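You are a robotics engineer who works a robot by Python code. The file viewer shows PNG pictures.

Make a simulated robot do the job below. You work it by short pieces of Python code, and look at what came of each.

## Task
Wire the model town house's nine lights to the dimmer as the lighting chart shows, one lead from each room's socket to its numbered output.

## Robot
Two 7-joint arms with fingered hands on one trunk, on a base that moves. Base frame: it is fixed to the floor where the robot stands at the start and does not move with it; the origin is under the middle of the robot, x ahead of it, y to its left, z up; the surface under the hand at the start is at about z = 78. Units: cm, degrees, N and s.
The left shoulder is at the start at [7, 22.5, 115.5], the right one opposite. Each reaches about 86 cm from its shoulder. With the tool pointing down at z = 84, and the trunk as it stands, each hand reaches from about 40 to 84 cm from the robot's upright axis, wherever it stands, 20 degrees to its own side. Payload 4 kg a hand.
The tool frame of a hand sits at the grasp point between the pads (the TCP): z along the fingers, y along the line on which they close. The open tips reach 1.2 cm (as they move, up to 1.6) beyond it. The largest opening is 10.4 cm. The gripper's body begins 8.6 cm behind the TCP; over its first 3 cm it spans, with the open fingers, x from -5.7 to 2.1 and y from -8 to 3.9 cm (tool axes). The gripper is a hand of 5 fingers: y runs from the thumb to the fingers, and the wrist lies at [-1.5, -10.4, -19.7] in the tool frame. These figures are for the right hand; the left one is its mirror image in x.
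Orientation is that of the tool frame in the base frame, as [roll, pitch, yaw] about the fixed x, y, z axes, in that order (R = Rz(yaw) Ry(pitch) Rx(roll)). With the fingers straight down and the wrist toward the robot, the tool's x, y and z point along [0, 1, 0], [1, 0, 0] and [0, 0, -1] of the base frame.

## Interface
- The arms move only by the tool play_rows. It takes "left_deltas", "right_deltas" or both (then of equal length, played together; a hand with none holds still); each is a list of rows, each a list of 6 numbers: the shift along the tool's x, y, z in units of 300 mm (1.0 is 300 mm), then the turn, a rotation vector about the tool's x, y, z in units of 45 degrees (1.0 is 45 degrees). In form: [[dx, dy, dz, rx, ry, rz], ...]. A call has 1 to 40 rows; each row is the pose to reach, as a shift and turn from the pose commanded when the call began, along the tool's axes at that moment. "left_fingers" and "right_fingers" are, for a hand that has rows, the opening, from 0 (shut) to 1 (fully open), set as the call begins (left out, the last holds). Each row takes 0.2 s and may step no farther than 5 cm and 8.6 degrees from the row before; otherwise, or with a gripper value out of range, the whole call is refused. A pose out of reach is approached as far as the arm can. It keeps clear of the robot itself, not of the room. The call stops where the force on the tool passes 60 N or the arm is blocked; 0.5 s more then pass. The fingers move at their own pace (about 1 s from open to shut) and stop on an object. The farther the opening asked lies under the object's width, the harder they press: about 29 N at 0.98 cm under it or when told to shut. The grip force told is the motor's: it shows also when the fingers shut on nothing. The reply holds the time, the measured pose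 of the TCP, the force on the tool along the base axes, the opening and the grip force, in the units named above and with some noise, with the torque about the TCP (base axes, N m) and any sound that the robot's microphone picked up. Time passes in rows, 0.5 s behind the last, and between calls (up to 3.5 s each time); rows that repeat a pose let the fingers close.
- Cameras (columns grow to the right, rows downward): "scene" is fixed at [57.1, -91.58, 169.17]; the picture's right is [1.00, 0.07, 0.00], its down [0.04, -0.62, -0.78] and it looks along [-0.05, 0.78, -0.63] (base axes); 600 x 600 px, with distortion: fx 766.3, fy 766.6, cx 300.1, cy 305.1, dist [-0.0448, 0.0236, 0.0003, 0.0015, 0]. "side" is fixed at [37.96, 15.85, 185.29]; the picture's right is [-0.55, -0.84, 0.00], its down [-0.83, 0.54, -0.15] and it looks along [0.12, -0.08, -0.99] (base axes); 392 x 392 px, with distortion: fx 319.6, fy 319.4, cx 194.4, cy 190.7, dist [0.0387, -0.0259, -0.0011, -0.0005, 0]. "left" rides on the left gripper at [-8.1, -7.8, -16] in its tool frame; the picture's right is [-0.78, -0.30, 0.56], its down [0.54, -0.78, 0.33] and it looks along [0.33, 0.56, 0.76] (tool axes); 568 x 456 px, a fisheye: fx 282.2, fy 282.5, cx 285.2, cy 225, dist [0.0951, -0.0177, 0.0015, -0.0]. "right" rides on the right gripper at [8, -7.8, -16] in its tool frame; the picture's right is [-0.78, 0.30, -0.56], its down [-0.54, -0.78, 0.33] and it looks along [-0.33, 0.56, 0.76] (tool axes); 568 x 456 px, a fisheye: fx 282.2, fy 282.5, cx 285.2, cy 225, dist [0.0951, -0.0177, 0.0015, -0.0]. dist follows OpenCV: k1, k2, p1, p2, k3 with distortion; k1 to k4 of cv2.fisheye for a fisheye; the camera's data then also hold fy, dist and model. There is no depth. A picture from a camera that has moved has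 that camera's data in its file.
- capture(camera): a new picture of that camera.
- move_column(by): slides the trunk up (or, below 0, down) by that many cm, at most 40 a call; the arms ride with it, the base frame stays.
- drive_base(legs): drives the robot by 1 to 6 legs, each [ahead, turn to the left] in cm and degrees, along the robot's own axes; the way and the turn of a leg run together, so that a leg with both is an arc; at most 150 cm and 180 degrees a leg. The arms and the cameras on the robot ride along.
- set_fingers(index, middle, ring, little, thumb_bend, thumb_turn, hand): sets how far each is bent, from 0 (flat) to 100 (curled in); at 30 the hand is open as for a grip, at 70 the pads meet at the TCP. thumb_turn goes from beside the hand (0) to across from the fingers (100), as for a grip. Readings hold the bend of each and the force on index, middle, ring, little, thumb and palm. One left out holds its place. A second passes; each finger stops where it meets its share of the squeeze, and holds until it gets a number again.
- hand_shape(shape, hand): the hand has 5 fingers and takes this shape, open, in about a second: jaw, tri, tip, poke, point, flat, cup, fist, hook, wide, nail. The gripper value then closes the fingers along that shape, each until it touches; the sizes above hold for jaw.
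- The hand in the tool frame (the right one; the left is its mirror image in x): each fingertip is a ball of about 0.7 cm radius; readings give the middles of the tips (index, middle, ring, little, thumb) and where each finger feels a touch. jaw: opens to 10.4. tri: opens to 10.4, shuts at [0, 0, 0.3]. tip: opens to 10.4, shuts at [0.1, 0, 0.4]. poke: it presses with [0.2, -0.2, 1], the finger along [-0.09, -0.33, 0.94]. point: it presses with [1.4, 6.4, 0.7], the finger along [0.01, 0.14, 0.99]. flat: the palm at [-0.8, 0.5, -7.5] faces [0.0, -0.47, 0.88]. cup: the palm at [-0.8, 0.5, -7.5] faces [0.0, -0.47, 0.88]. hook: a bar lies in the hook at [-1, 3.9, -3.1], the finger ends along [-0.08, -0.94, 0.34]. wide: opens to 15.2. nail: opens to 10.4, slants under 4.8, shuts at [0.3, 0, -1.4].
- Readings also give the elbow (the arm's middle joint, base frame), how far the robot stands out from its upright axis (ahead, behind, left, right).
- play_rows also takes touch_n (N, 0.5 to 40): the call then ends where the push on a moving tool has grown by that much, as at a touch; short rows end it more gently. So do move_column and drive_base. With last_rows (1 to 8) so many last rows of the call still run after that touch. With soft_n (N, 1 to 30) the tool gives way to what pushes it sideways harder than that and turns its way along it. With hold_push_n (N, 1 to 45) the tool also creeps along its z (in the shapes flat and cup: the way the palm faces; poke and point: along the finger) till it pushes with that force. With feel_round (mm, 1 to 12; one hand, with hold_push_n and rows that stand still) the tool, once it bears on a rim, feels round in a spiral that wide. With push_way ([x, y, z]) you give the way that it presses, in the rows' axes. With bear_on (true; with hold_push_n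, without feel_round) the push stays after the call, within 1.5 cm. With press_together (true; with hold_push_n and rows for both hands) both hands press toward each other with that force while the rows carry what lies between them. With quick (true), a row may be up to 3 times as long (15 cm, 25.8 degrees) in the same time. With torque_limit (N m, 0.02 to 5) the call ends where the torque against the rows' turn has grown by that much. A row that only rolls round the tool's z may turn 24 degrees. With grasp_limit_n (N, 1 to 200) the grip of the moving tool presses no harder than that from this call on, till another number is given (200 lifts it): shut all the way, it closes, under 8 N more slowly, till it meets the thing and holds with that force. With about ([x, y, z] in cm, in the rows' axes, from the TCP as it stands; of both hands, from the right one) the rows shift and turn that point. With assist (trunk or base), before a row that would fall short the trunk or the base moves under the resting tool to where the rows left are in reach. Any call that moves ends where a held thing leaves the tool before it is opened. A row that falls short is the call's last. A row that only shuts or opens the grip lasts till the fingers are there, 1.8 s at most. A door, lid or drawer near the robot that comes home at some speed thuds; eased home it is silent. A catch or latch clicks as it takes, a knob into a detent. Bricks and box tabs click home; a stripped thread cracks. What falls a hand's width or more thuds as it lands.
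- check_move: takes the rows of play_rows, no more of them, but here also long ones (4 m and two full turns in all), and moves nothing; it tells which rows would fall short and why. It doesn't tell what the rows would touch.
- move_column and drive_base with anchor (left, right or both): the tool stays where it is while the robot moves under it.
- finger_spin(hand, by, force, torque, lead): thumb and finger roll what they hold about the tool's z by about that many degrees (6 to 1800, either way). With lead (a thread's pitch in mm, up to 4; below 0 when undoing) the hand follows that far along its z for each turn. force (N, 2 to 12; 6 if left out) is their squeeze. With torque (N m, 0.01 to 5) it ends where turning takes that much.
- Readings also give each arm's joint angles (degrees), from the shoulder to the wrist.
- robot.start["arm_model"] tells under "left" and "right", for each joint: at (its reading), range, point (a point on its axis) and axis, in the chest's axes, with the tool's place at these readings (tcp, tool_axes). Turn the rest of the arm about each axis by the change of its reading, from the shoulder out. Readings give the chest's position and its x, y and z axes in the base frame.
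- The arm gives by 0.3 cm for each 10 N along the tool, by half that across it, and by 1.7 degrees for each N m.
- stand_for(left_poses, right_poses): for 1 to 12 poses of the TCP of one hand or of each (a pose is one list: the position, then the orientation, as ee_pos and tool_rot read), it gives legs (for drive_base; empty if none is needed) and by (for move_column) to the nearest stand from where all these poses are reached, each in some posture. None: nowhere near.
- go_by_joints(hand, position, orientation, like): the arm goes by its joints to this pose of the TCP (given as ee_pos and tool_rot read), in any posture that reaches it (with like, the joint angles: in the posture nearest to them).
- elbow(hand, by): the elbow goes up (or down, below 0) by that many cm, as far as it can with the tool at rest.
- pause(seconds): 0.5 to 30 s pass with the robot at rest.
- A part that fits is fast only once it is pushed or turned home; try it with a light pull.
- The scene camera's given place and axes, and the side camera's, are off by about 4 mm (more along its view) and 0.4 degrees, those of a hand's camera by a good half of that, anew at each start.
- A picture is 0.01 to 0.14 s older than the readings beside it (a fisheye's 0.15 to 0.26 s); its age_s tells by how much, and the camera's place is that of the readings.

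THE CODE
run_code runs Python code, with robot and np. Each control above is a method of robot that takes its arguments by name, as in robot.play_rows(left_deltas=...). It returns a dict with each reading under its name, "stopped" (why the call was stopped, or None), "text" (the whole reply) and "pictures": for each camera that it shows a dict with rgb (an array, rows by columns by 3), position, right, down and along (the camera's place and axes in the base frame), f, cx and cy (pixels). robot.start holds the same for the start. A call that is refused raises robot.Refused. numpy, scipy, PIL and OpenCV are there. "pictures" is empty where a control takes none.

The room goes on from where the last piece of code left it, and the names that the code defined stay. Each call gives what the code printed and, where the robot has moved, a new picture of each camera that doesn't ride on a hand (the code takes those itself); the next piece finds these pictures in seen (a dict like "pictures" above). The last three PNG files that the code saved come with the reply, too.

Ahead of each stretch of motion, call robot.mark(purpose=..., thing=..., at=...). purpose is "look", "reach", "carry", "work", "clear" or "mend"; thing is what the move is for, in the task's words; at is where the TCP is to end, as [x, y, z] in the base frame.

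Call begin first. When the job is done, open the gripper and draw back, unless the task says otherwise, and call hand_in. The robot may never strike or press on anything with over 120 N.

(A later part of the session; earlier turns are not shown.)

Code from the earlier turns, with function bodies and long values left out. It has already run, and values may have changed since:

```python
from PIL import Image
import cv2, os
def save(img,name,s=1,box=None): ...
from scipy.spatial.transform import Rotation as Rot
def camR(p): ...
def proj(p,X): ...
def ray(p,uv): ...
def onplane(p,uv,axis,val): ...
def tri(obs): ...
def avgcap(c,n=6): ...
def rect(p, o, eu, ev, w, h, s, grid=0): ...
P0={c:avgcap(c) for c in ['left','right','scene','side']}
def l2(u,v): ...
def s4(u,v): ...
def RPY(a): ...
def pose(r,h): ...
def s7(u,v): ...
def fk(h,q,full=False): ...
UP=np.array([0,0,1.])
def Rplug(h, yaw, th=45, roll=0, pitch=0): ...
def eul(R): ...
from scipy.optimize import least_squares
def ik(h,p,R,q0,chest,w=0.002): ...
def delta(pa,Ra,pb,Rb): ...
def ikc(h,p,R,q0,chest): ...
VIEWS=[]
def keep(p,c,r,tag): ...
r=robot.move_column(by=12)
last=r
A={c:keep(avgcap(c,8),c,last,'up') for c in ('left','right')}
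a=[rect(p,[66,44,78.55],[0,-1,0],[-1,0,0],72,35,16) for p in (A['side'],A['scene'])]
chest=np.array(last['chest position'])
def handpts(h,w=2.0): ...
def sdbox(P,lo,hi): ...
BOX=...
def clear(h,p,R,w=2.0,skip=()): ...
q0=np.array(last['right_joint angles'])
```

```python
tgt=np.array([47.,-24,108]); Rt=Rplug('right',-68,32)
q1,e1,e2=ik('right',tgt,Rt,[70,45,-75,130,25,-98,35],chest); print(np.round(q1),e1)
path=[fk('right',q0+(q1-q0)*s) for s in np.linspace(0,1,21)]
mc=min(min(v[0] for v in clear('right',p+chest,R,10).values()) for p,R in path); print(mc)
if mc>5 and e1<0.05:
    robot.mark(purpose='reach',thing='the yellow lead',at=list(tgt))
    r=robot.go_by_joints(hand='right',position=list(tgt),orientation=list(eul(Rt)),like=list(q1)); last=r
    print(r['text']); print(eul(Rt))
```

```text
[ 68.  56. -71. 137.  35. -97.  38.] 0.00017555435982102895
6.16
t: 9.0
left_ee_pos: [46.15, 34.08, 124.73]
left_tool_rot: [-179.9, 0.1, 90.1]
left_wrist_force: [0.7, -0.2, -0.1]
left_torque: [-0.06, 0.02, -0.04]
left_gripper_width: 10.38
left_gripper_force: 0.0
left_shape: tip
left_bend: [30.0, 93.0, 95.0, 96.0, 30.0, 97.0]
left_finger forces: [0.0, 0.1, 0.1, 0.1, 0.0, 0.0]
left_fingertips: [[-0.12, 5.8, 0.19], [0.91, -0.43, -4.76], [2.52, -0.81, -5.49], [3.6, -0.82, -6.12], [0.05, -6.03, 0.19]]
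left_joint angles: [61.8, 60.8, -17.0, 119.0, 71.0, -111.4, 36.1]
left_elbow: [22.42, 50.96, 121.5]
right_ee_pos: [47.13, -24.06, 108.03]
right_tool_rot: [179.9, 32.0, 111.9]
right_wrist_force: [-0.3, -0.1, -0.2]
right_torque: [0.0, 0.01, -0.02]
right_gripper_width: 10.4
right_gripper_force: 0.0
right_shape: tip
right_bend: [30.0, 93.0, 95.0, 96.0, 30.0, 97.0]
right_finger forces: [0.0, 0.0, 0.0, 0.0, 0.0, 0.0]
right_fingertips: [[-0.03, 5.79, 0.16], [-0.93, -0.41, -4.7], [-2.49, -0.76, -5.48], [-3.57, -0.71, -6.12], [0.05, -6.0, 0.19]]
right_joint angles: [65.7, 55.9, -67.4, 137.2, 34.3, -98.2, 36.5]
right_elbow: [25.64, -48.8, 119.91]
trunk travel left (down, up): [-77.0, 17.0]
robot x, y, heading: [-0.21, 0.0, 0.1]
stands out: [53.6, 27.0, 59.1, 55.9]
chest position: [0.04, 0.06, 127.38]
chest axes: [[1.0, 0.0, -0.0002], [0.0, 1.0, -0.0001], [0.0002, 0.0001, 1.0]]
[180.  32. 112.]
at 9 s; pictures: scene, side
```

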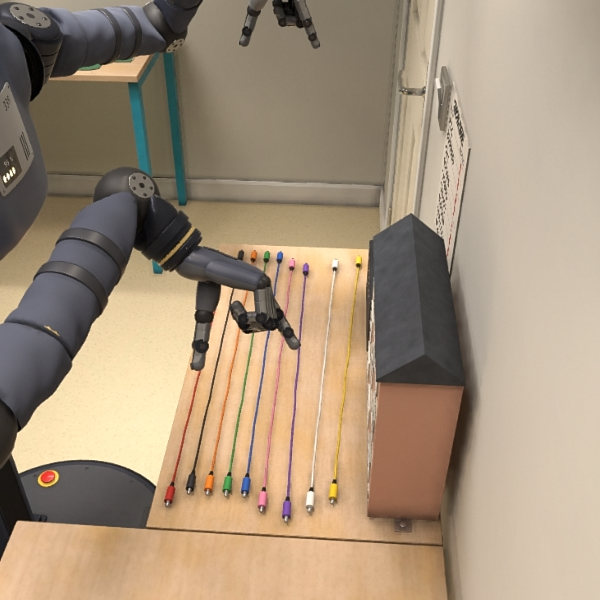

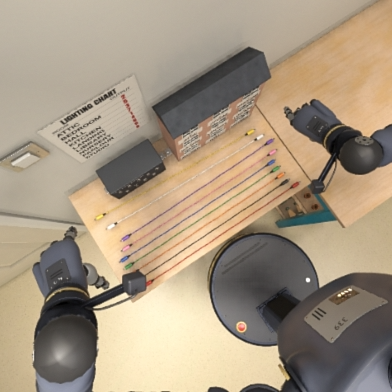

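```python
from scipy.interpolate import PchipInterpolator, CubicSpline
from scipy.spatial.transform import RotationSpline, Slerp
CMD={'right':(tgt.copy(),Rt.copy()),'left':(np.array([46.27,33.97,124.7]),RPY([-179.95,0.05,90.05]))}
RES={'left':[],'right':[]}
def curve(start,wps,N=200):
    P=np.array([start[0]]+[np.array(w[0],float) for w in wps]); Rs=[start[1]]+[w[1] for w in wps]
    t=np.arange(len(P),dtype=float)
    rv=np.array([Rot.from_matrix(R@Rs[len(Rs)//2].T).as_rotvec() for R in Rs])
    return P,rv,Rs[len(Rs)//2]
def plan(paths,vmax=3.2,wmax=6.5,nmin=2):
    # paths: hand -> list of (p,R), the same number of waypoints for each hand
    C={h:curve(CMD[h],w) for h,w in paths.items()}
    seg=np.max([np.maximum(np.linalg.norm(np.diff(P,axis=0),axis=1)/vmax,np.degrees(np.linalg.norm(np.diff(rv,axis=0),axis=1))/wmax) for P,rv,_ in C.values()],0)+1e-3
    t=np.r_[0,np.cumsum(seg)]; T=t[-1]
    n=max(nmin,int(np.ceil(T*1.25)))
    while True:
        u=np.arange(1,n+1)/n; s=(0.45*u+0.55*(u*u*(3-2*u)))*T
        out={}; ok=True
        for h,(P,rv,Rm) in C.items():
            pp=PchipInterpolator(t,P)(s); RR=Rot.from_rotvec(PchipInterpolator(t,rv)(s)).as_matrix()@Rm
            out[h]=list(zip(pp,RR)); prev=CMD[h]
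            for p,R in out[h]:
                if np.linalg.norm(p-prev[0])>4.7 or np.degrees(Rot.from_matrix(prev[1].T@R).magnitude())>8.2: ok=False
                prev=(p,R)
        if ok: return out
        n+=1
def rows(tr): return {h+'_deltas':[[float(x) for x in delta(*CMD[h],p,R)] for p,R in tr[h]] for h in tr}
def minclear(tr,w=2.3,skip=(0,5)):
    o={}
    for h in tr:
        best={}
        for i,(p,R) in enumerate(tr[h]):
            for k,v in clear(h,p,R,w,skip).items():
                if k not in best or v[0]<best[k][0]: best[k]=(v[0],v[1],i)
        o[h]={k:v for k,v in best.items() if v[0]<4}
    return o
def brief(r,hs=('left','right')):
    print('t',r['t'],'stopped:',r['stopped'])
    for h in hs:
        p,R=pose(r,h)
        print(' ',h,p,'err',np.round(p-CMD[h][0],2),np.round(np.degrees(Rot.from_matrix(R@CMD[h][1].T).as_rotvec()),1),'F',r[h+'_wrist_force'],'T',r[h+'_torque'],'w',r[h+'_gripper_width'],'g',r[h+'_gripper_force'],'ff',r[h+'_finger forces'][0],r[h+'_finger forces'][4],'tips',r[h+'_fingertips'][0],r[h+'_fingertips'][4],'q',np.round(r[h+'_joint angles']).astype(int))
    known=('left_','right_','t:','trunk travel','robot x','stands out','chest')
    for l in r['text'].split('\n'):
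        if not l.startswith(known): print('  >',l)
def play(tr,quiet=False,**kw):
    global last
    r=robot.play_rows(**rows(tr),**kw); last=r
    for h in tr:
        if r['stopped'] is None and not any(k in kw for k in ('hold_push_n','soft_n')):
            CMD[h]=(tr[h][-1][0].copy(),tr[h][-1][1].copy()); RES[h].append(pose(r,h)[0]-CMD[h][0])
        else: CMD[h]=pose(r,h)
    if not quiet: brief(r,list(tr))
    return r
def check(tr):
    t=robot.check_move(**rows(tr))['text']; return '\n'.join(l for l in t.split('\n') if 'fingertips' not in l)
def snap(tag,cams=('left','right'),n=6):
    return {c:keep(avgcap(c,n),c,last,tag) for c in cams}
B=snap('way1',('right','side'))
tr=plan({'left':[([55,39,98],Rplug('left',84,28)),([59.3,39,84],Rplug('left',80,43))],
         'right':[([52,-21.5,94],Rplug('right',-84,41)),([56.5,-20.3,84],Rplug('right',-94,45))]})
print(len(tr['left']),minclear(tr,4)); c=check(tr); print(c)
if 'every row' in c:
    robot.mark(purpose='reach',thing='the yellow lead',at=[56.5,-20.3,84])
    r=play(tr,left_fingers=0.22,right_fingers=0.22)
    C=snap('pre1',('left','right','scene','side'))
    save(C['left']['rgb'],'l.png',2); save(C['right']['rgb'],'r.png',2); save(B['right']['rgb'],'r0.png',2)
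```

```text
17 {'left': {'dimmer': (2.03, 4, 16)}, 'right': {'house': (1.38, 2, 16)}}
every row is in reach
t 13.0 stopped: None
  left [59.44 38.94 84.07] err [ 0.14 -0.06  0.07] [-0.2 -0.1  0.1] F [-0.5, 0.3, 0.4] T [0.0, 0.03, -0.02] w 2.13 g 0.1 ff 0.1 0.1 tips [-0.04, 1.81, 0.4] [0.06, -1.8, 0.28] q [ 32  44 -55  87  -4 -64  29]
  right [ 56.43 -20.28  83.94] err [-0.07  0.02 -0.06] [-0.1  0.1  0.3] F [0.3, 0.2, -0.3] T [-0.01, 0.04, -0.01] w 2.14 g 0.0 ff 0.0 0.0 tips [-0.03, 1.82, 0.43] [0.01, -1.93, 0.31] q [ 51  21 -85  80   4 -97  54]
  > left joints allow a turn about the tool's z of: [130.0, -120.0]
  > right joints allow a turn about the tool's z of: [70.0, -130.0]
at 13 s; pictures: scene, side, l.png, r.png, r0.png
```

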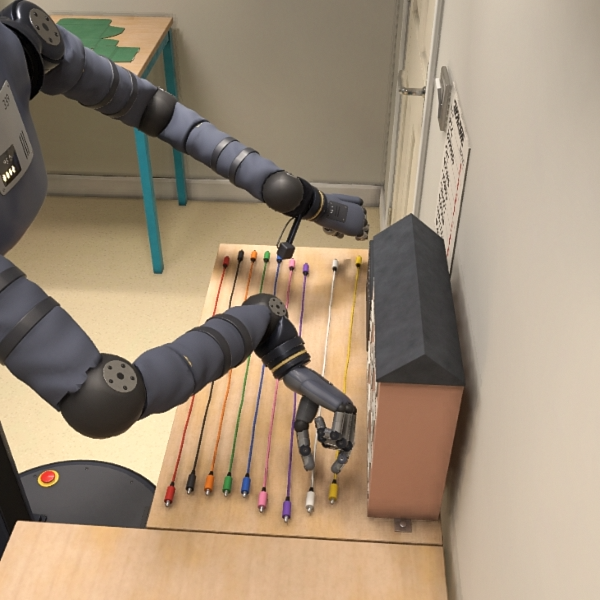

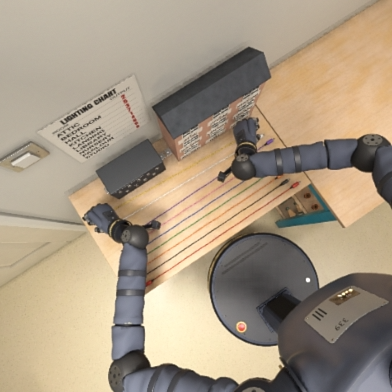

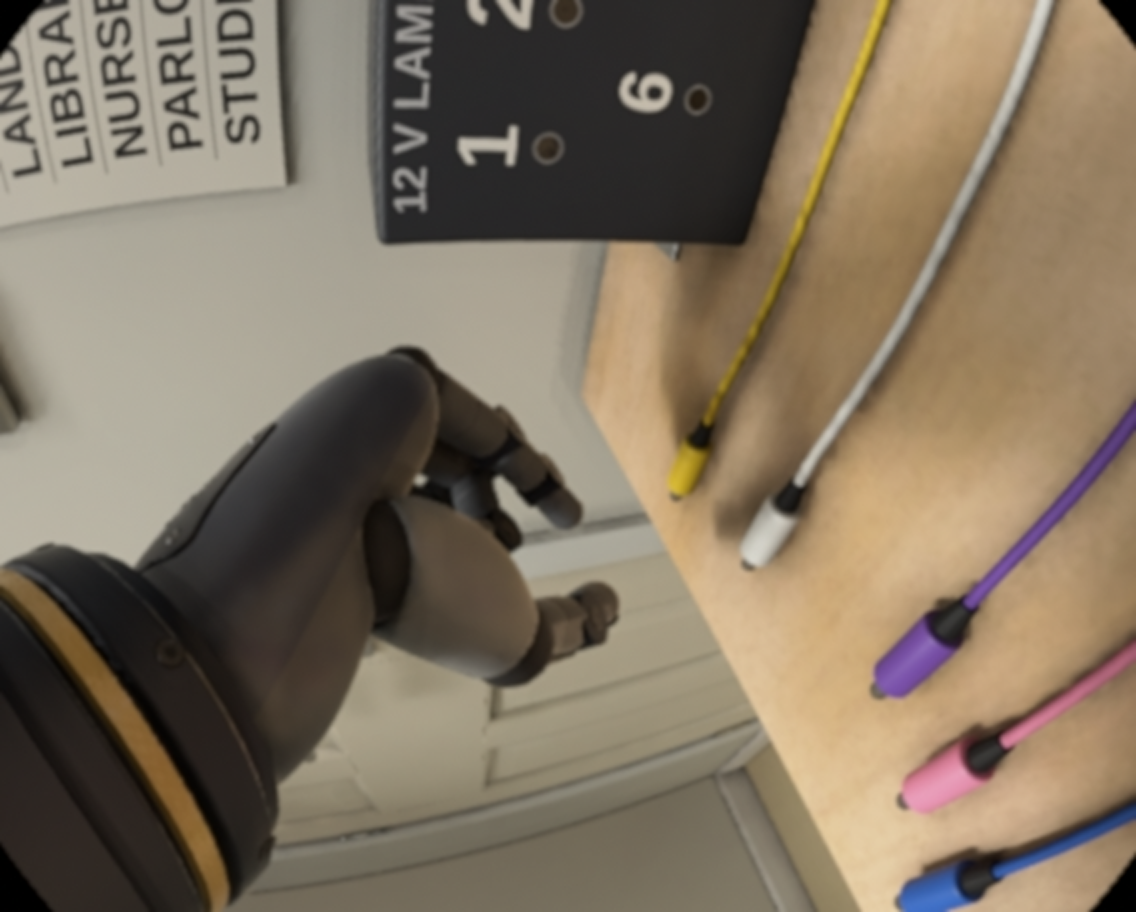

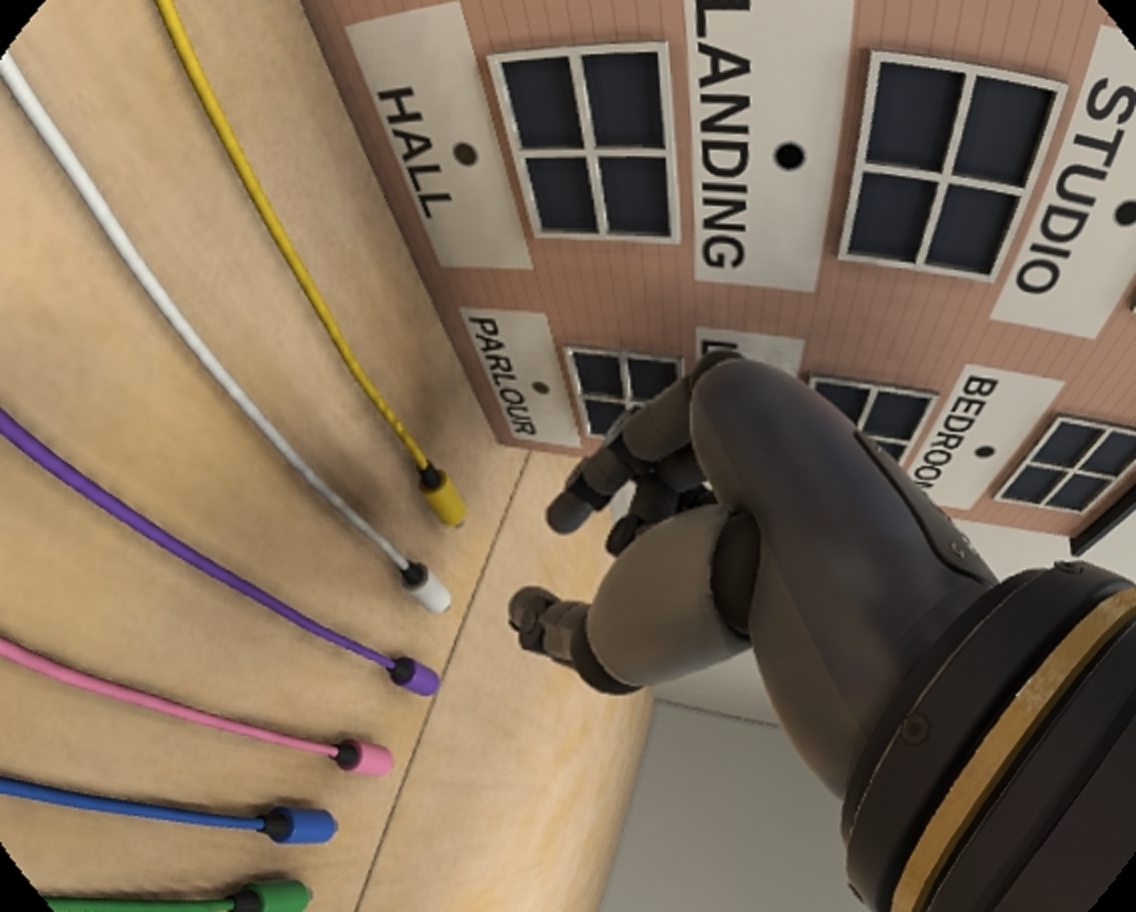

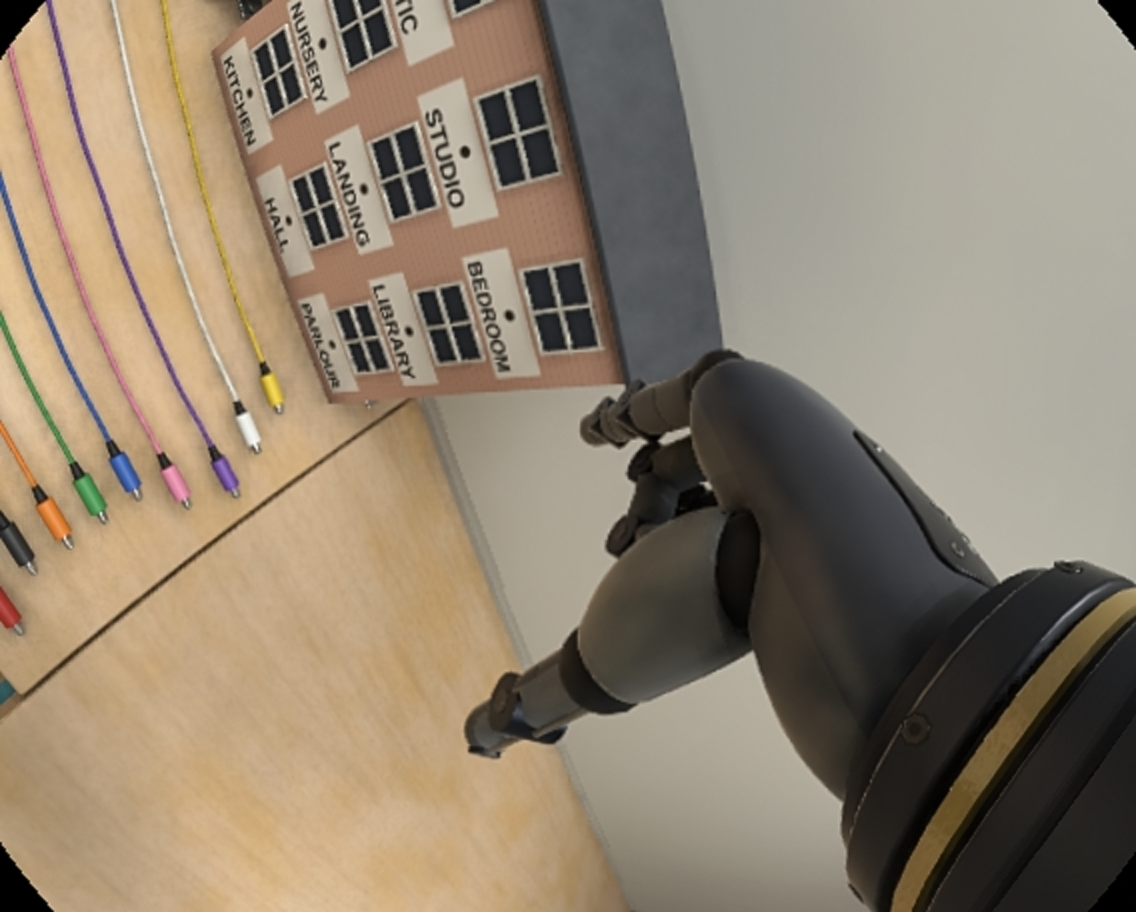

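```python
for v in VIEWS:
    if 'tp' in v: print(v['cam'],v['tag'],np.round(v['tR'].T@(v['position']-v['tp']),2),np.round(v['tR'].T@v['along'],4))
COL=['yellow','white','purple','pink','blue','green','orange','black','red']
PL={}
for c,(ul,vl,ur,vr) in zip(COL,[(92,71,1033,126),(118,147,1058,178),(150,241,1090,230),(124,288,1065,288),(86,330,1028,331),(86,373,1028,374),(86,417,1028,417),(86,460,1026,460),(124,503,1065,503)]):
    a=np.array([66-vl/16,44-ul/16,78.55]); b=np.array([66-vr/16,44-ur/16,78.55])
    yaw=np.degrees(np.arctan2(*(a-b)[1::-1]))
    PL[c,'left']=[a,yaw]; PL[c,'right']=[b,yaw-180]
DIM=dict(rb=.55,lb=2.4,r1=.40,r2=.23,lr=1.0,rp=.275,lp=.95,rc=.16)
def dirv(yaw,pitch=0): 
    y,p=np.radians([yaw,pitch]); return np.array([np.cos(y)*np.cos(p),np.sin(y)*np.cos(p),np.sin(p)])
def plugpolys(p,c,d,D=None):
    D=D or DIM
    e1=np.cross(d,UP); e1/=np.linalg.norm(e1); e2=np.cross(d,e1); a=np.linspace(0,2*np.pi,24,endpoint=False)
    ring=np.cos(a)[:,None]*e1+np.sin(a)[:,None]*e2; hb=D['lb']/2
    parts=[[(hb,D['rp']),(hb+D['lp']-.08,D['rp']),(hb+D['lp'],D['rp']-.08)],[(-hb,D['rb']),(hb,D['rb'])],[(-hb,D['r1']),(-hb-D['lr'],D['r2'])],[(-hb-D['lr'],D['rc']),(-hb-D['lr']-1.5,D['rc'])]]
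    return [proj(p,np.vstack([c+d*s+ring*r for s,r in pt])) for pt in parts]
def plugmasks(polys,behind,box,off=(0,0),blur=.7,SS=8):
    W,H=box[2]-box[0],box[3]-box[1]; lab=np.zeros((H*SS,W*SS),np.uint8)
    for i in ([0,1,2,3] if behind else [3,2,1,0]):
        q=((polys[i]+off-box[:2]+.5)*SS-.5)
        hull=cv2.convexHull(q.astype(np.float32))
        cv2.fillConvexPoly(lab,np.round(hull*16).astype(np.int32),i+1,cv2.LINE_8,4)
    return [cv2.GaussianBlur(cv2.resize((lab==i+1).astype(np.float32),(W,H),interpolation=cv2.INTER_AREA),(0,0),blur) for i in range(4)]
BLUR={'left':1.15,'right':.6,'scene':.6,'side':.7}
def chroma(img):
    x=np.log(img.astype(np.float32)+12); m=x.mean(-1,keepdims=True)
    return np.concatenate([(x-m)*3,m*.5],-1)
from scipy.optimize import minimize
def fitplug(p,c,d,rng=5,show=False):
    polys=plugpolys(p,c,d); al=np.vstack(polys[:3]); Hh,Ww=p['rgb'].shape[:2]
    lo=np.floor(al.min(0)-rng-3).astype(int); hi=np.ceil(al.max(0)+rng+4).astype(int)
    if lo.min()<0 or hi[0]>Ww or hi[1]>Hh: return None
    box=np.r_[lo,hi]; I=p['rgb'][lo[1]:hi[1],lo[0]:hi[0]].astype(np.float32)
    behind=(c-p['position'])@d>0; bl=BLUR[p['cam']]
    F=chroma(I).reshape(-1,4); M0=plugmasks(polys,behind,box,blur=bl)
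    def cost(o,fast=False):
        if fast: M=[np.roll(m,(int(o[1]),int(o[0])),(0,1)) for m in M0]
        else: M=[cv2.warpAffine(m,np.float32([[1,0,o[0]],[0,1,o[1]]]),m.shape[::-1],flags=cv2.INTER_CUBIC) for m in M0]
        T=sum(M); Wt=np.clip(cv2.dilate(sum(M[:3]),np.ones((5,5)))*1.5,0,1).ravel()
        X=np.stack([1-T]+M,-1).reshape(-1,5); Xw=X*Wt[:,None]
        co=np.linalg.solve(Xw.T@X+1e-3*np.eye(5),Xw.T@F); mu=(Wt@F)/Wt.sum()
        return (Wt@((F-X@co)**2).sum(1))/(Wt@((F-mu)**2).sum(1))
    g=[(cost((a,b),True),a,b) for a in range(-rng,rng+1) for b in range(-rng,rng+1)]; g.sort()
    o=np.array(g[0][1:],float)
    s=minimize(cost,o,method='Nelder-Mead',options=dict(xatol=.03,fatol=1e-4,initial_simplex=[o,o+[.6,0],o+[0,.6]]))
    uv=proj(p,c)+s.x
    if show:
        k=max(2,int(150/max(I.shape[:2]))); im=cv2.resize(I.astype(np.uint8),None,fx=k,fy=k,interpolation=cv2.INTER_CUBIC)
        for q in polys[:3]: cv2.polylines(im,[np.round(cv2.convexHull(((q+s.x-lo+.5)*k-.5).astype(np.float32))).astype(np.int32)],True,(0,255,255),1)
        return uv,s.fun,im
    return uv,s.fun
def sheet(ims,name,n=9,sz=150):
    out=np.zeros((sz*((len(ims)+n-1)//n),sz*n,3),np.uint8)
    for i,(im,t) in enumerate(ims):
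        f=min(1,sz/max(im.shape[:2])); im=cv2.resize(im,None,fx=f,fy=f,interpolation=cv2.INTER_AREA)[:sz,:sz].copy()
        y,x=divmod(i,n); out[y*sz:y*sz+im.shape[0],x*sz:x*sz+im.shape[1]]=im
        cv2.putText(out,t,(x*sz+2,y*sz+sz-4),0,.4,(255,255,255),1)
    Image.fromarray(out).save(name)
ims=[]
for vi,v in enumerate(VIEWS):
    if v['cam'] in('left','right') and v['tag'] in('pre1','way1'):
        for c in COL:
            k=(c,v['cam']); f=fitplug(v,PL[k][0],dirv(PL[k][1]),rng=10,show=True)
            if f: ims.append((f[2],f'{vi} {c} {f[1]:.2f}')); print(vi,k,np.round(f[0]-proj(v,PL[k][0]),1),np.round(onplane(v,f[0],2,78.55),2))
sheet(ims,'a.png',6,230)
print([(i,v['cam'],v['tag']) for i,v in enumerate(VIEWS)])
```

```text
left start [ -7.98  -7.92 -15.94] [0.3344 0.5559 0.761 ]
right start [  8.04  -7.82 -16.03] [-0.3332  0.5549  0.7624]
left up [ -7.95  -7.89 -15.99] [0.3343 0.5554 0.7613]
right up [  8.04  -7.89 -15.91] [-0.3337  0.5543  0.7625]
right way1 [  8.23  -7.89 -15.87] [-0.3326  0.5552  0.7623]
left pre1 [ -8.02  -7.97 -15.8 ] [0.3342 0.5571 0.7603]
right pre1 [  8.1   -7.84 -16.05] [-0.3344  0.5549  0.7617]
8 ('yellow', 'right') [-3.1  0.4] [ 57.58 -20.38  78.55]
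8 ('white', 'right') [-2.7  1.1] [ 54.38 -22.06  78.55]
8 ('purple', 'right') [-3.   0.7] [ 51.16 -23.97  78.55]
8 ('pink', 'right') [-2.5  1.6] [ 47.58 -22.55  78.55]
8 ('blue', 'right') [-3.   1.1] [ 44.9  -20.17  78.55]
8 ('green', 'right') [-2.9  1.2] [ 42.23 -20.18  78.55]
8 ('orange', 'right') [-3.2  1. ] [ 39.55 -20.15  78.55]
10 ('yellow', 'left') [-1.8 -4. ] [61.93 38.16 78.55]
10 ('white', 'left') [-2.5 -2. ] [57.07 36.71 78.55]
10 ('purple', 'left') [-1.7  1. ] [50.96 34.76 78.55]
10 ('pink', 'left') [ 0.6 -0.2] [47.99 36.21 78.55]
11 ('yellow', 'right') [-2.8  3.7] [ 57.69 -20.41  78.55]
11 ('white', 'right') [-1.8  5. ] [ 54.46 -22.17  78.55]
11 ('purple', 'right') [-2.3  3.8] [ 51.26 -23.99  78.55]
11 ('pink', 'right') [-1.6  4. ] [ 47.68 -22.56  78.55]
11 ('blue', 'right') [-2.3  4.6] [ 44.98 -20.19  78.55]
[(0, 'left', 'start'), (1, 'right', 'start'), (2, 'scene', 'start'), (3, 'side', 'start'), (4, 'left', 'up'), (5, 'right', 'up'), (6, 'scene', 'up'), (7, 'side', 'up'), (8, 'right', 'way1'), (9, 'side', 'way1'), (10, 'left', 'pre1'), (11, 'right', 'pre1'), (12, 'scene', 'pre1'), (13, 'side', 'pre1')]
at 13 s; pictures: a.png
```

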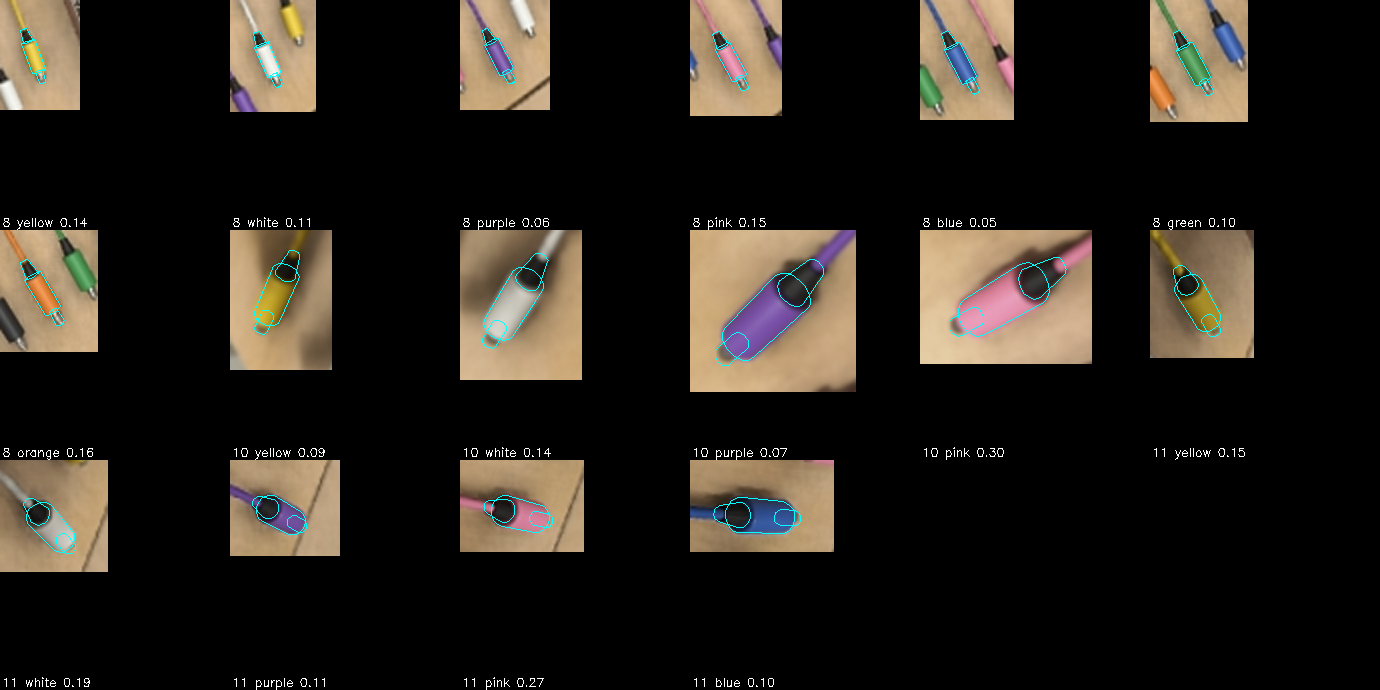

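```python
ROOMS=[['ATTIC','STUDIO','BEDROOM'],['NURSERY','LANDING','LIBRARY'],['KITCHEN','HALL','PARLOUR']]
SK={}
for i in range(3):
    for j in range(3): SK[ROOMS[i][j]]=np.array([63,1.0-10.1*j,97.9-8.45*i])
for n in range(1,6): SK[n]=np.array([63,27.4-3.4*(n-1),84.9])
for n in range(6,10): SK[n]=np.array([63,25.7-3.4*(n-6),80.9])
def patch(p,c,w,h,s=20): return rect(p,c+[0,w/2,h/2],[0,-1,0],[0,0,-1],w,h,s)
def inview(p,X,m=6):
    uv=proj(p,X); Hh,Ww=p['rgb'].shape[:2]
    return (uv[...,0]>m)&(uv[...,1]>m)&(uv[...,0]<Ww-m)&(uv[...,1]<Hh-m)&(np.hypot(uv[...,0]-p['cx'],uv[...,1]-p['cy'])<(325 if p['model']=='fisheye' else 999))&((X-p['position'])@p['along']>0)
def handmask(p,X):
    # is X hidden by the camera's own hand (sphere model)
    if 'tp' not in p: return False
    w=abs(p['tips'][0][1]-p['tips'][4][1])-1.5
    H=handpts(p['cam'],w)[:-2]; P=p['tp']+H[:,:3]@p['tR'].T
    d=X-p['position']; n=np.linalg.norm(d); d=d/n; t=(P-p['position'])@d
    return bool(((np.linalg.norm(P-p['position']-t[:,None]*d,axis=1)<H[:,3]+.25)&(t<n)&(t>0)).any())
def fitsock(p,c,house=True,rng=.7):
    s=25; w=2*rng+1.4; im=patch(p,c,w,w,s); g=im.astype(np.float32).mean(-1)
    n=int(1.1*s)//2*2+1; yy,xx=np.mgrid[:n,:n]-n//2; rr=np.hypot(xx,yy)/s
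    res=np.linalg.norm(c-p['position'])/p['f']*BLUR[p['cam']]*s*1.2
    T=-(rr<.33).astype(np.float32) if house else ((rr>.29)&(rr<.37)).astype(np.float32)+.25*(rr<=.29)
    T=cv2.GaussianBlur(T,(0,0),res)
    m=cv2.matchTemplate(g,T,cv2.TM_CCOEFF_NORMED); _,sc,_,(x,y)=cv2.minMaxLoc(m)
    if 0<x<m.shape[1]-1 and 0<y<m.shape[0]-1:
        x+=.5*(m[y,x-1]-m[y,x+1])/(m[y,x-1]-2*m[y,x]+m[y,x+1]); xi=int(round(x))
        y+=.5*(m[y-1,xi]-m[y+1,xi])/(m[y-1,xi]-2*m[y,xi]+m[y+1,xi])
    else: sc=0
    u,v=x+n//2,y+n//2; X=c+[0,w/2-(u+.5)/s,w/2-(v+.5)/s]
    im=im.copy() if house else np.clip(im.astype(int)*2,0,255).astype(np.uint8)
    cv2.circle(im,(int(round(u*16)),int(round(v*16))),int(.45*s*16),(0,255,0),1,cv2.LINE_AA,4)
    return proj(p,X),sc,im,X
OBS={}  # (view, key) -> (uv, sigma)
ims=[]
for vi,v in enumerate(VIEWS):
    if v['cam'] in('left','right'):
        for k,c in SK.items():
            house=isinstance(k,str)
            dist=np.linalg.norm(c-v['position'])
            if not inview(v,c) or handmask(v,c) or (not house and dist>(25 if v['cam']=='left' else 40)): continue
            uv,sc,im,X=fitsock(v,c,house)
            ims.append((im,f'{vi}{str(k)[:4]} {sc:.2f}'))
            if sc>.7: OBS[vi,k]=(uv,.3)
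sheet(ims,'a.png',12,100)
ims=[]
for vi,v in enumerate(VIEWS):
    if v['tag'] in('start','up','way1') or vi in(10,11):
        if vi in(2,3,7): continue
        for k,(c,yaw) in PL.items():
            if not inview(v,c) or handmask(v,c): continue
            c0=c+([-.8,-.6,0] if v['cam']=='scene' else 0)
            f=fitplug(v,c0,dirv(yaw),rng=6 if vi in(10,11) else 4,show=True)
            if f:
                ims.append((f[2],f'{vi} {k[0][:3]}{k[1][0]} {f[1]:.2f}'))
                if f[1]<.35: OBS[vi,k]=(f[0],.4)
sheet(ims,'b.png',12,120)
print(len(OBS))
```

```text
Traceback (most recent call last):
  File "code15", line 42, in <module>
    uv,sc,im,X=fitsock(v,c,house)
               ~~~~~~~^^^^^^^^^^^
  File "code15", line 25, in fitsock
    m=cv2.matchTemplate(g,T,cv2.TM_CCOEFF_NORMED); _,sc,_,(x,y)=cv2.minMaxLoc(m)
cv2.error: OpenCV(4.12.0) /io/opencv/modules/imgproc/src/templmatch.cpp:1168: error: (-215:Assertion failed) (depth == CV_8U || depth == CV_32F) && type == _templ.type() && _img.dims() <= 2 in function 'matchTemplate'
at 13 s; pictures: none, as the robot has not moved
```

```python
def fitsock(p,c,house=True,rng=.7):
    s=25; w=2*rng+1.4; im=patch(p,c,w,w,s); g=im.astype(np.float32).mean(-1)
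    n=int(1.1*s)//2*2+1; yy,xx=np.mgrid[:n,:n]-n//2; rr=np.hypot(xx,yy)/s
    res=np.linalg.norm(c-p['position'])/p['f']*BLUR[p['cam']]*s*1.2
    T=-1.*(rr<.33) if house else 1.*((rr>.29)&(rr<.37))+.25*(rr<=.29)
    T=cv2.GaussianBlur(T.astype(np.float32),(0,0),res)
    m=cv2.matchTemplate(g,T,cv2.TM_CCOEFF_NORMED); _,sc,_,(x,y)=cv2.minMaxLoc(m)
    if 0<x<m.shape[1]-1 and 0<y<m.shape[0]-1:
        dx=.5*(m[y,x-1]-m[y,x+1])/(m[y,x-1]-2*m[y,x]+m[y,x+1]); dy=.5*(m[y-1,x]-m[y+1,x])/(m[y-1,x]-2*m[y,x]+m[y+1,x]); x+=dx; y+=dy
    else: sc=0
    u,v=x+n//2,y+n//2; X=c+[0,w/2-(u+.5)/s,w/2-(v+.5)/s]
    im=im.copy() if house else np.clip(im.astype(int)*2,0,255).astype(np.uint8)
    cv2.circle(im,(int(round(u*16)),int(round(v*16))),int(.45*s*16),(0,255,0),1,cv2.LINE_AA,4)
    return proj(p,X),sc,im,X
OBS={}
ims=[]
for vi,v in enumerate(VIEWS):
    if v['cam'] in('left','right'):
        for k,c in SK.items():
            house=isinstance(k,str)
            dist=np.linalg.norm(c-v['position'])
            if not inview(v,c) or handmask(v,c) or (not house and dist>25): continue
            uv,sc,im,X=fitsock(v,c,house)
            ims.append((im,f'{vi}{str(k)[:4]} {sc:.2f}'))
            if sc>.7: OBS[vi,k]=(uv,.3)
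sheet(ims,'a.png',12,100)
ims=[]
for vi,v in enumerate(VIEWS):
    if v['tag'] in('start','up','way1') or vi in(10,11):
        if vi in(2,3,7): continue
        for k,(c,yaw) in PL.items():
            if not inview(v,c) or handmask(v,c): continue
            c0=c+([-.8,-.6,0] if v['cam']=='scene' else 0)
            f=fitplug(v,c0,dirv(yaw),rng=6 if vi in(10,11) else 4,show=True)
            if f:
                ims.append((f[2],f'{vi} {k[0][:3]}{k[1][0]} {f[1]:.2f}'))
                if f[1]<.35: OBS[vi,k]=(f[0],.4)
sheet(ims,'b.png',12,120)
print(len(OBS))
```

```text
120
at 13 s; pictures: a.png, b.png
```

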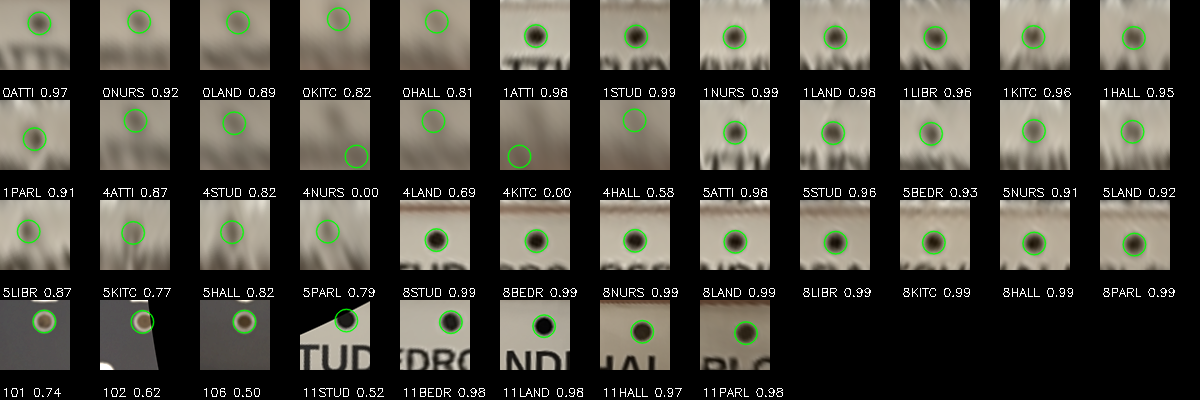

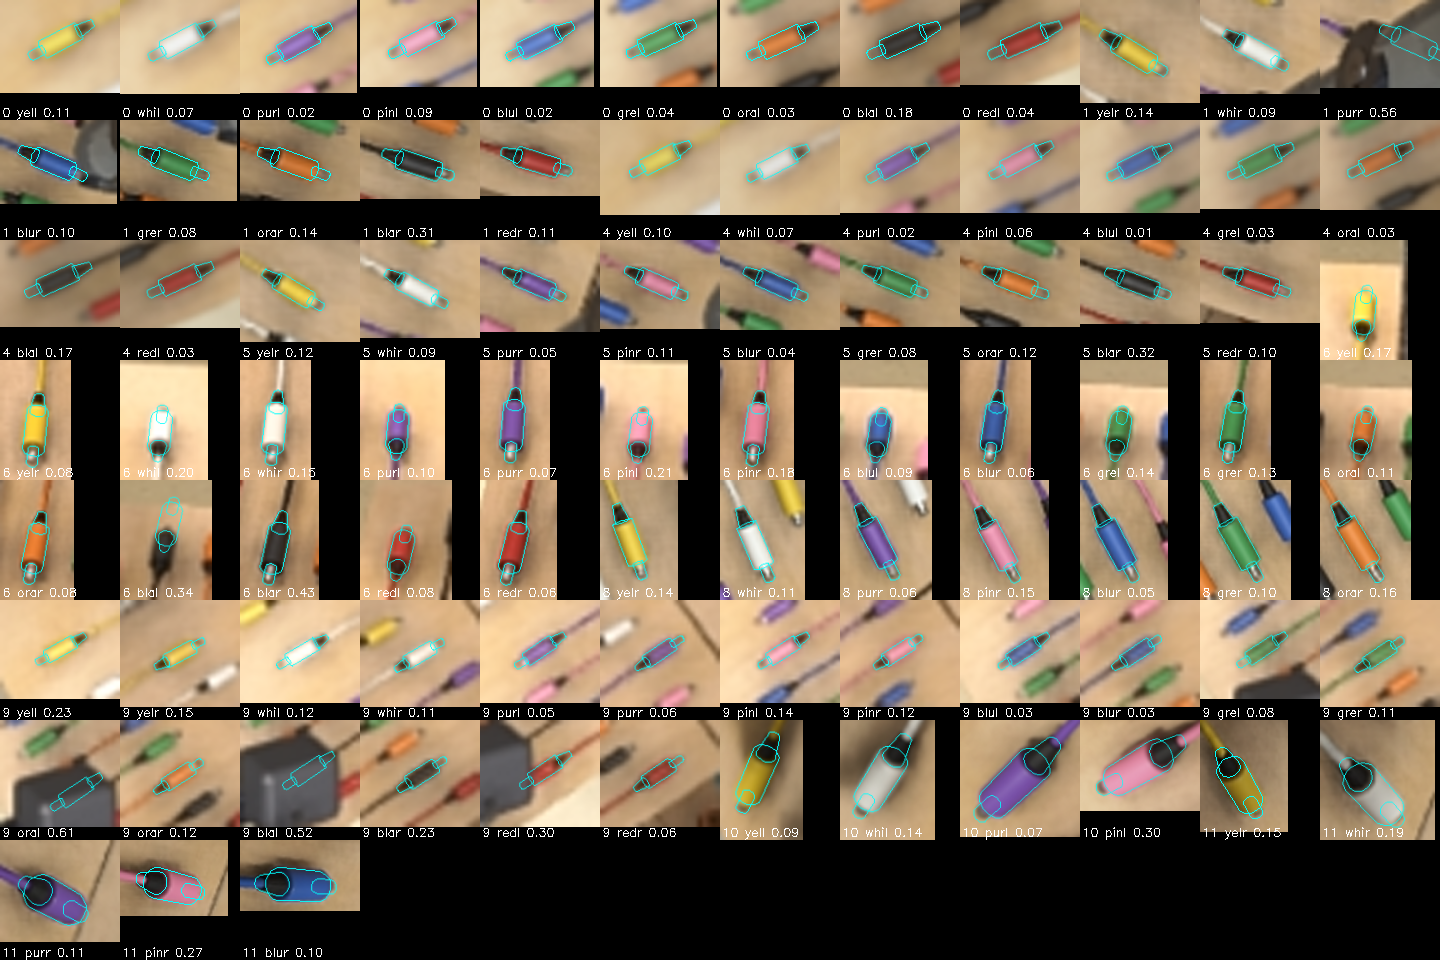

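```python
for k in [(6,('black','left')),(9,('red','left'))]: OBS.pop(k,None)
for n in (1,6): OBS[10,n]=(fitsock(VIEWS[10],SK[n],False)[0],.4)
# dimmer digits 1 and 6 and corners as tie points
OBS[10,'dTL']=(np.array(l2(384,242)),.8); OBS[10,'dBL']=(np.array(l2(744,244)),.8)
OBS[1,'dTL']=(np.array(l2(53,177)),.8); OBS[1,'dBL']=(np.array(l2(68,262)),1.)
for n in range(1,10):
    uv,sc,im,X=fitsock(VIEWS[1],SK[n]+[0,.2,-.2],True,.4) if False else (None,0,None,None)
CAMS=['left','right','scene','side']
def corr(v,cc,pv=None):
    Rc=camR(v).T; x=cc if pv is None else cc+pv
    q=dict(v); q['position']=v['position']+Rc@x[:3]; Rn=Rc@Rot.from_rotvec(np.radians(x[3:])).as_matrix()
    q['right'],q['down'],q['along']=Rn.T; return q
PK=list(PL)
def world(g,pl):
    W={}
    for i in range(3):
        for j in range(3): W[ROOMS[i][j]]=np.array([g[0]+g[12]*(j-1),g[1]-g[2]*(j-1),g[3]-g[4]*i])
    for n in range(1,6): W[n]=np.array([g[5],g[6]-g[7]*(n-3),g[8]])
    for n in range(6,10): W[n]=np.array([g[5],g[6]-g[7]*(n-7.5),g[9]])
    W['dTL']=np.array([g[5],g[13],g[14]]); W['dBL']=np.array([g[5],g[13],g[10]-.55])
    for i,k in enumerate(PK): W[k]=np.array([pl[2*i],pl[2*i+1],g[10]])
    return W
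G0=np.array([63,-9.1,10.1,97.9,8.45,63,20.6,3.4,84.9,80.9,78.55,0,0,29.8,89.4]); GS=np.array([2,2,1,2,1,2,2,.1,2,2,1,1,.02,2,2])
def BA(sp=.02,sr=.02,verbose=True):
    global CC,WW,GG,PV
    vs=sorted({k[0] for k in OBS}); byv={vi:[k for k in OBS if k[0]==vi] for vi in vs}
    pl0=np.concatenate([PL[k][0][:2] for k in PK]); n1=24; n2=n1+len(G0); n3=n2+len(pl0)
    cs=np.r_[[.25]*3,[.25]*3,[.25]*3,[.25]*3,[.5,.5,.8],[.4]*3,[.5,.5,.8],[.4]*3]
    def f(x,det=False):
        W=world(x[n1:n2],x[n2:n3]); out=[]; D={}
        for i,vi in enumerate(vs):
            v=VIEWS[vi]; ci=CAMS.index(v['cam']); q=corr(v,x[6*ci:6*ci+6],x[n3+6*i:n3+6*i+6])
            ks=byv[vi]; e=proj(q,np.array([W[k[1]] for k in ks]))-np.array([OBS[k][0] for k in ks])
            D[vi]=dict(zip([k[1] for k in ks],e)); out.append((e/np.array([OBS[k][1] for k in ks])[:,None]).ravel())
        if det: return D
        o=np.concatenate(out); o=np.sign(o)*np.sqrt(2*4*(np.sqrt(1+o*o/4)-1))
        return np.r_[o,x[:n1]/cs,(x[n1:n2]-G0)/GS,(x[n2:n3]-pl0)/3,x[n3:]/np.tile([sp]*3+[sr]*3,len(vs))]
    s=least_squares(f,np.r_[np.zeros(24),G0,pl0,np.zeros(6*len(vs))],max_nfev=30); x=s.x
    sd=np.sqrt(np.diag(np.linalg.inv(s.jac.T@s.jac)))
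    CC={c:x[6*i:6*i+6] for i,c in enumerate(CAMS)}; GG=x[n1:n2]; WW=world(GG,x[n2:n3]); PV={vi:x[n3+6*i:n3+6*i+6] for i,vi in enumerate(vs)}
    if verbose:
        print('cost',round(s.cost,1),'nobs',len(OBS))
        for i,c in enumerate(CAMS): print(c,np.round(CC[c],2),np.round(sd[6*i:6*i+6],2))
        print('G',np.round(GG,2)); print('sd',np.round(sd[n1:n2],2))
        for vi,d in f(x,True).items():
            e=np.array(list(d.values())); print(' view',vi,VIEWS[vi]['cam'],VIEWS[vi]['tag'],len(e),'rms',np.round(np.sqrt((e**2).mean()),2),'pv',np.round(PV[vi],2),[(k,np.round(x,1).tolist()) for k,x in d.items() if np.abs(x).max()>1])
np.set_printoptions(suppress=True,linewidth=200)
BA(); BA(.07,.08)
for k in PK: print(k,np.round(WW[k],2),round(PL[k][1],1))
```

```text
cost 50.2 nobs 123
left [ 0.13 -0.22 -0.05 -0.22  0.23  0.02] [0.08 0.09 0.09 0.07 0.08 0.1 ]
right [ 0.3  -0.22  0.17 -0.36  0.15 -0.06] [0.06 0.07 0.07 0.05 0.05 0.06]
scene [ 0.4  -0.1   0.76  0.29  0.19 -0.04] [0.29 0.28 0.24 0.11 0.13 0.14]
side [ 0.02 -0.12  0.1   0.03  0.16  0.06] [0.41 0.41 0.17 0.22 0.21 0.11]
G [62.89 -9.38  9.95 98.34  8.38 63.1  20.03  3.42 85.24 81.22 78.77 -0.   -0.03 29.35 89.36]
sd [0.08 0.05 0.01 0.05 0.01 0.12 0.1  0.05 0.07 0.08 0.06 1.   0.01 0.07 0.08]
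 view 0 left start 14 rms 0.15 pv [-0.01  0.    0.01  0.   -0.02  0.01] []
 view 1 right start 17 rms 0.37 pv [ 0.   -0.01  0.01  0.01  0.    0.01] [('dTL', [-1.1, -1.7])]
 view 4 left up 11 rms 0.16 pv [ 0.02 -0.   -0.01 -0.    0.02 -0.01] []
 view 5 right up 18 rms 0.15 pv [-0.02  0.03 -0.01 -0.02 -0.02 -0.  ] []
 view 6 scene up 16 rms 0.22 pv [ 0. -0.  0.  0.  0. -0.] []
 view 8 right way1 15 rms 0.24 pv [ 0.04 -0.01 -0.02  0.01  0.02  0.01] []
 view 9 side way1 15 rms 0.15 pv [ 0. -0.  0.  0.  0.  0.] []
 view 10 left pre1 8 rms 0.24 pv [-0. -0. -0. -0. -0.  0.] []
 view 11 right pre1 9 rms 0.25 pv [-0.02 -0.01  0.02  0.   -0.   -0.01] []
cost 26.3 nobs 123
left [ 0.24 -0.06 -0.08 -0.26  0.06 -0.05] [0.12 0.14 0.13 0.12 0.11 0.12]
right [ 0.19 -0.15 -0.   -0.23  0.17 -0.15] [0.1  0.12 0.12 0.09 0.07 0.07]
scene [ 0.31 -0.2   0.66  0.25  0.18 -0.08] [0.31 0.29 0.28 0.13 0.15 0.16]
side [ 0.02 -0.06  0.05 -0.02  0.15  0.02] [0.42 0.41 0.21 0.23 0.22 0.14]
G [62.82 -9.25  9.98 98.3   8.41 62.99 20.13  3.42 85.19 81.16 78.7   0.   -0.01 29.47 89.32]
sd [0.14 0.09 0.02 0.1  0.02 0.17 0.13 0.06 0.11 0.12 0.11 1.   0.02 0.1  0.12]
 view 0 left start 14 rms 0.09 pv [-0.02  0.01  0.    0.01 -0.03  0.02] []
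 view 1 right start 17 rms 0.32 pv [-0.02  0.01  0.03  0.   -0.02  0.03] [('dTL', [-0.4, -1.6])]
 view 4 left up 11 rms 0.08 pv [ 0.04  0.   -0.01 -0.02  0.05 -0.04] []
 view 5 right up 18 rms 0.1 pv [-0.05  0.06 -0.02 -0.03 -0.03  0.  ] []
 view 6 scene up 16 rms 0.22 pv [ 0.01 -0.    0.01  0.01  0.01 -0.  ] []
 view 8 right way1 15 rms 0.1 pv [ 0.12 -0.02 -0.08  0.02  0.04  0.03] []
 view 9 side way1 15 rms 0.15 pv [ 0.   -0.    0.   -0.    0.01  0.  ] []
 view 10 left pre1 8 rms 0.2 pv [ 0.   -0.01 -0.   -0.01 -0.02  0.01] []
 view 11 right pre1 9 rms 0.16 pv [-0.04 -0.06  0.07 -0.02  0.03 -0.08] []
('yellow', 'left') [61.41 37.71 78.7 ] 86.7
('yellow', 'right') [ 57.92 -20.57  78.7 ] -93.3
('white', 'left') [56.65 36.2  78.7 ] 88.1
('white', 'right') [ 54.65 -22.25  78.7 ] -91.9
('purple', 'left') [50.74 34.29 78.7 ] 90.7
('purple', 'right') [ 51.44 -24.14  78.7 ] -89.3
('pink', 'left') [47.86 35.7  78.7 ] 90.0
('pink', 'right') [ 47.84 -22.71  78.7 ] -90.0
('blue', 'left') [45.15 38.12 78.7 ] 89.9
('blue', 'right') [ 45.14 -20.3   78.7 ] -90.1
('green', 'left') [42.47 38.12 78.7 ] 89.9
('green', 'right') [ 42.43 -20.3   78.7 ] -90.1
('orange', 'left') [39.76 38.14 78.7 ] 90.0
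('orange', 'right') [ 39.75 -20.3   78.7 ] -90.0
('black', 'left') [37.08 38.15 78.7 ] 90.0
('black', 'right') [ 37.02 -20.43  78.7 ] -90.0
('red', 'left') [34.39 35.74 78.7 ] 90.0
('red', 'right') [ 34.34 -22.71  78.7 ] -90.0
at 13 s; pictures: none, as the robot has not moved
```

```python
BOX.update({'dimmer':([62.95,10.8,70],[71.6,29.47,89.35]),'house':([62.85,-24.3,70],[73,5.8,104.8]),'roof':([62.25,-24.9,104.6],[74,6.4,109.5]),'table':([32,-100,70],[75,43.4,78.15])})
GT=np.array([0,0,.37]); ZT=78.15
def grasp_pose(h,c,yaw,th=45,back=.15,side=0,z=None):
    R=Rplug(h,yaw,th); g=np.array(c,float)-dirv(yaw)*back+R[:,1]*side; g[2]=ZT+.75 if z is None else z
    return g-R@GT,R
gR=grasp_pose('right',WW['yellow','right'],-93.3); gL=grasp_pose('left',WW['yellow','left'],80,43,side=-.25)
print(gR[0],clear('right',*gR,2.2,(0,5)));print(gL[0],clear('left',*gL,2.2,(0,5)))
robot.mark(purpose='reach',thing='the yellow lead, house end',at=list(gR[0]))
tr=plan({'right':[(gR[0]+[0,0,2.2],gR[1]),(gR[0]+[0,0,.9],gR[1])]},vmax=1.5)
tr['right']+=[(gR[0]+[0,0,z],gR[1]) for z in (.65,.45,.3,.15,0,-.1,-.2,-.3,-.4)]
r=play(tr,touch_n=2.5)
D=snap('down1',('right','scene'))
save(D['right']['rgb'],'r.png',5,(200,190,380,350)); save(D['scene']['rgb'],'s.png',8,(270,420,390,530))
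```

```text
[ 57.94708088 -20.16332477  79.16162951] {'dimmer': (15.24, 25), 'house': (0.26, 2), 'roof': (12.22, 24), 'wall': (11.91, 2), 'table': (0.83, 1)}
[61.09812199 37.35731294 79.17060087] {'dimmer': (0.07, 4), 'house': (18.0, 25), 'roof': (21.41, 24), 'wall': (9.12, 9), 'table': (0.87, 1)}
t 17.1 stopped: stopped in row 13 (right hand): the force on the tool changed by as much as was asked; the commanded pose now lies on the row's line, as far along as the tool got
  right [ 58.05 -20.18  79.09] err [0. 0. 0.] [0. 0. 0.] F [0.9, -0.9, 1.1] T [0.0, 0.0, 0.0] w 2.27 g 0.0 ff 0.6 0.5 tips [-0.03, 1.82, 0.43] [0.01, -1.93, 0.31] q [ 49  16 -87  68   2 -89  56]
  > right joints allow a turn about the tool's z of: [50.0, -110.0]
  > stopped in row 13 (right hand): the force on the tool changed by as much as was asked; the commanded pose now lies on the row's line, as far along as the tool got
at 17 s; pictures: scene, side, r.png, s.png
```

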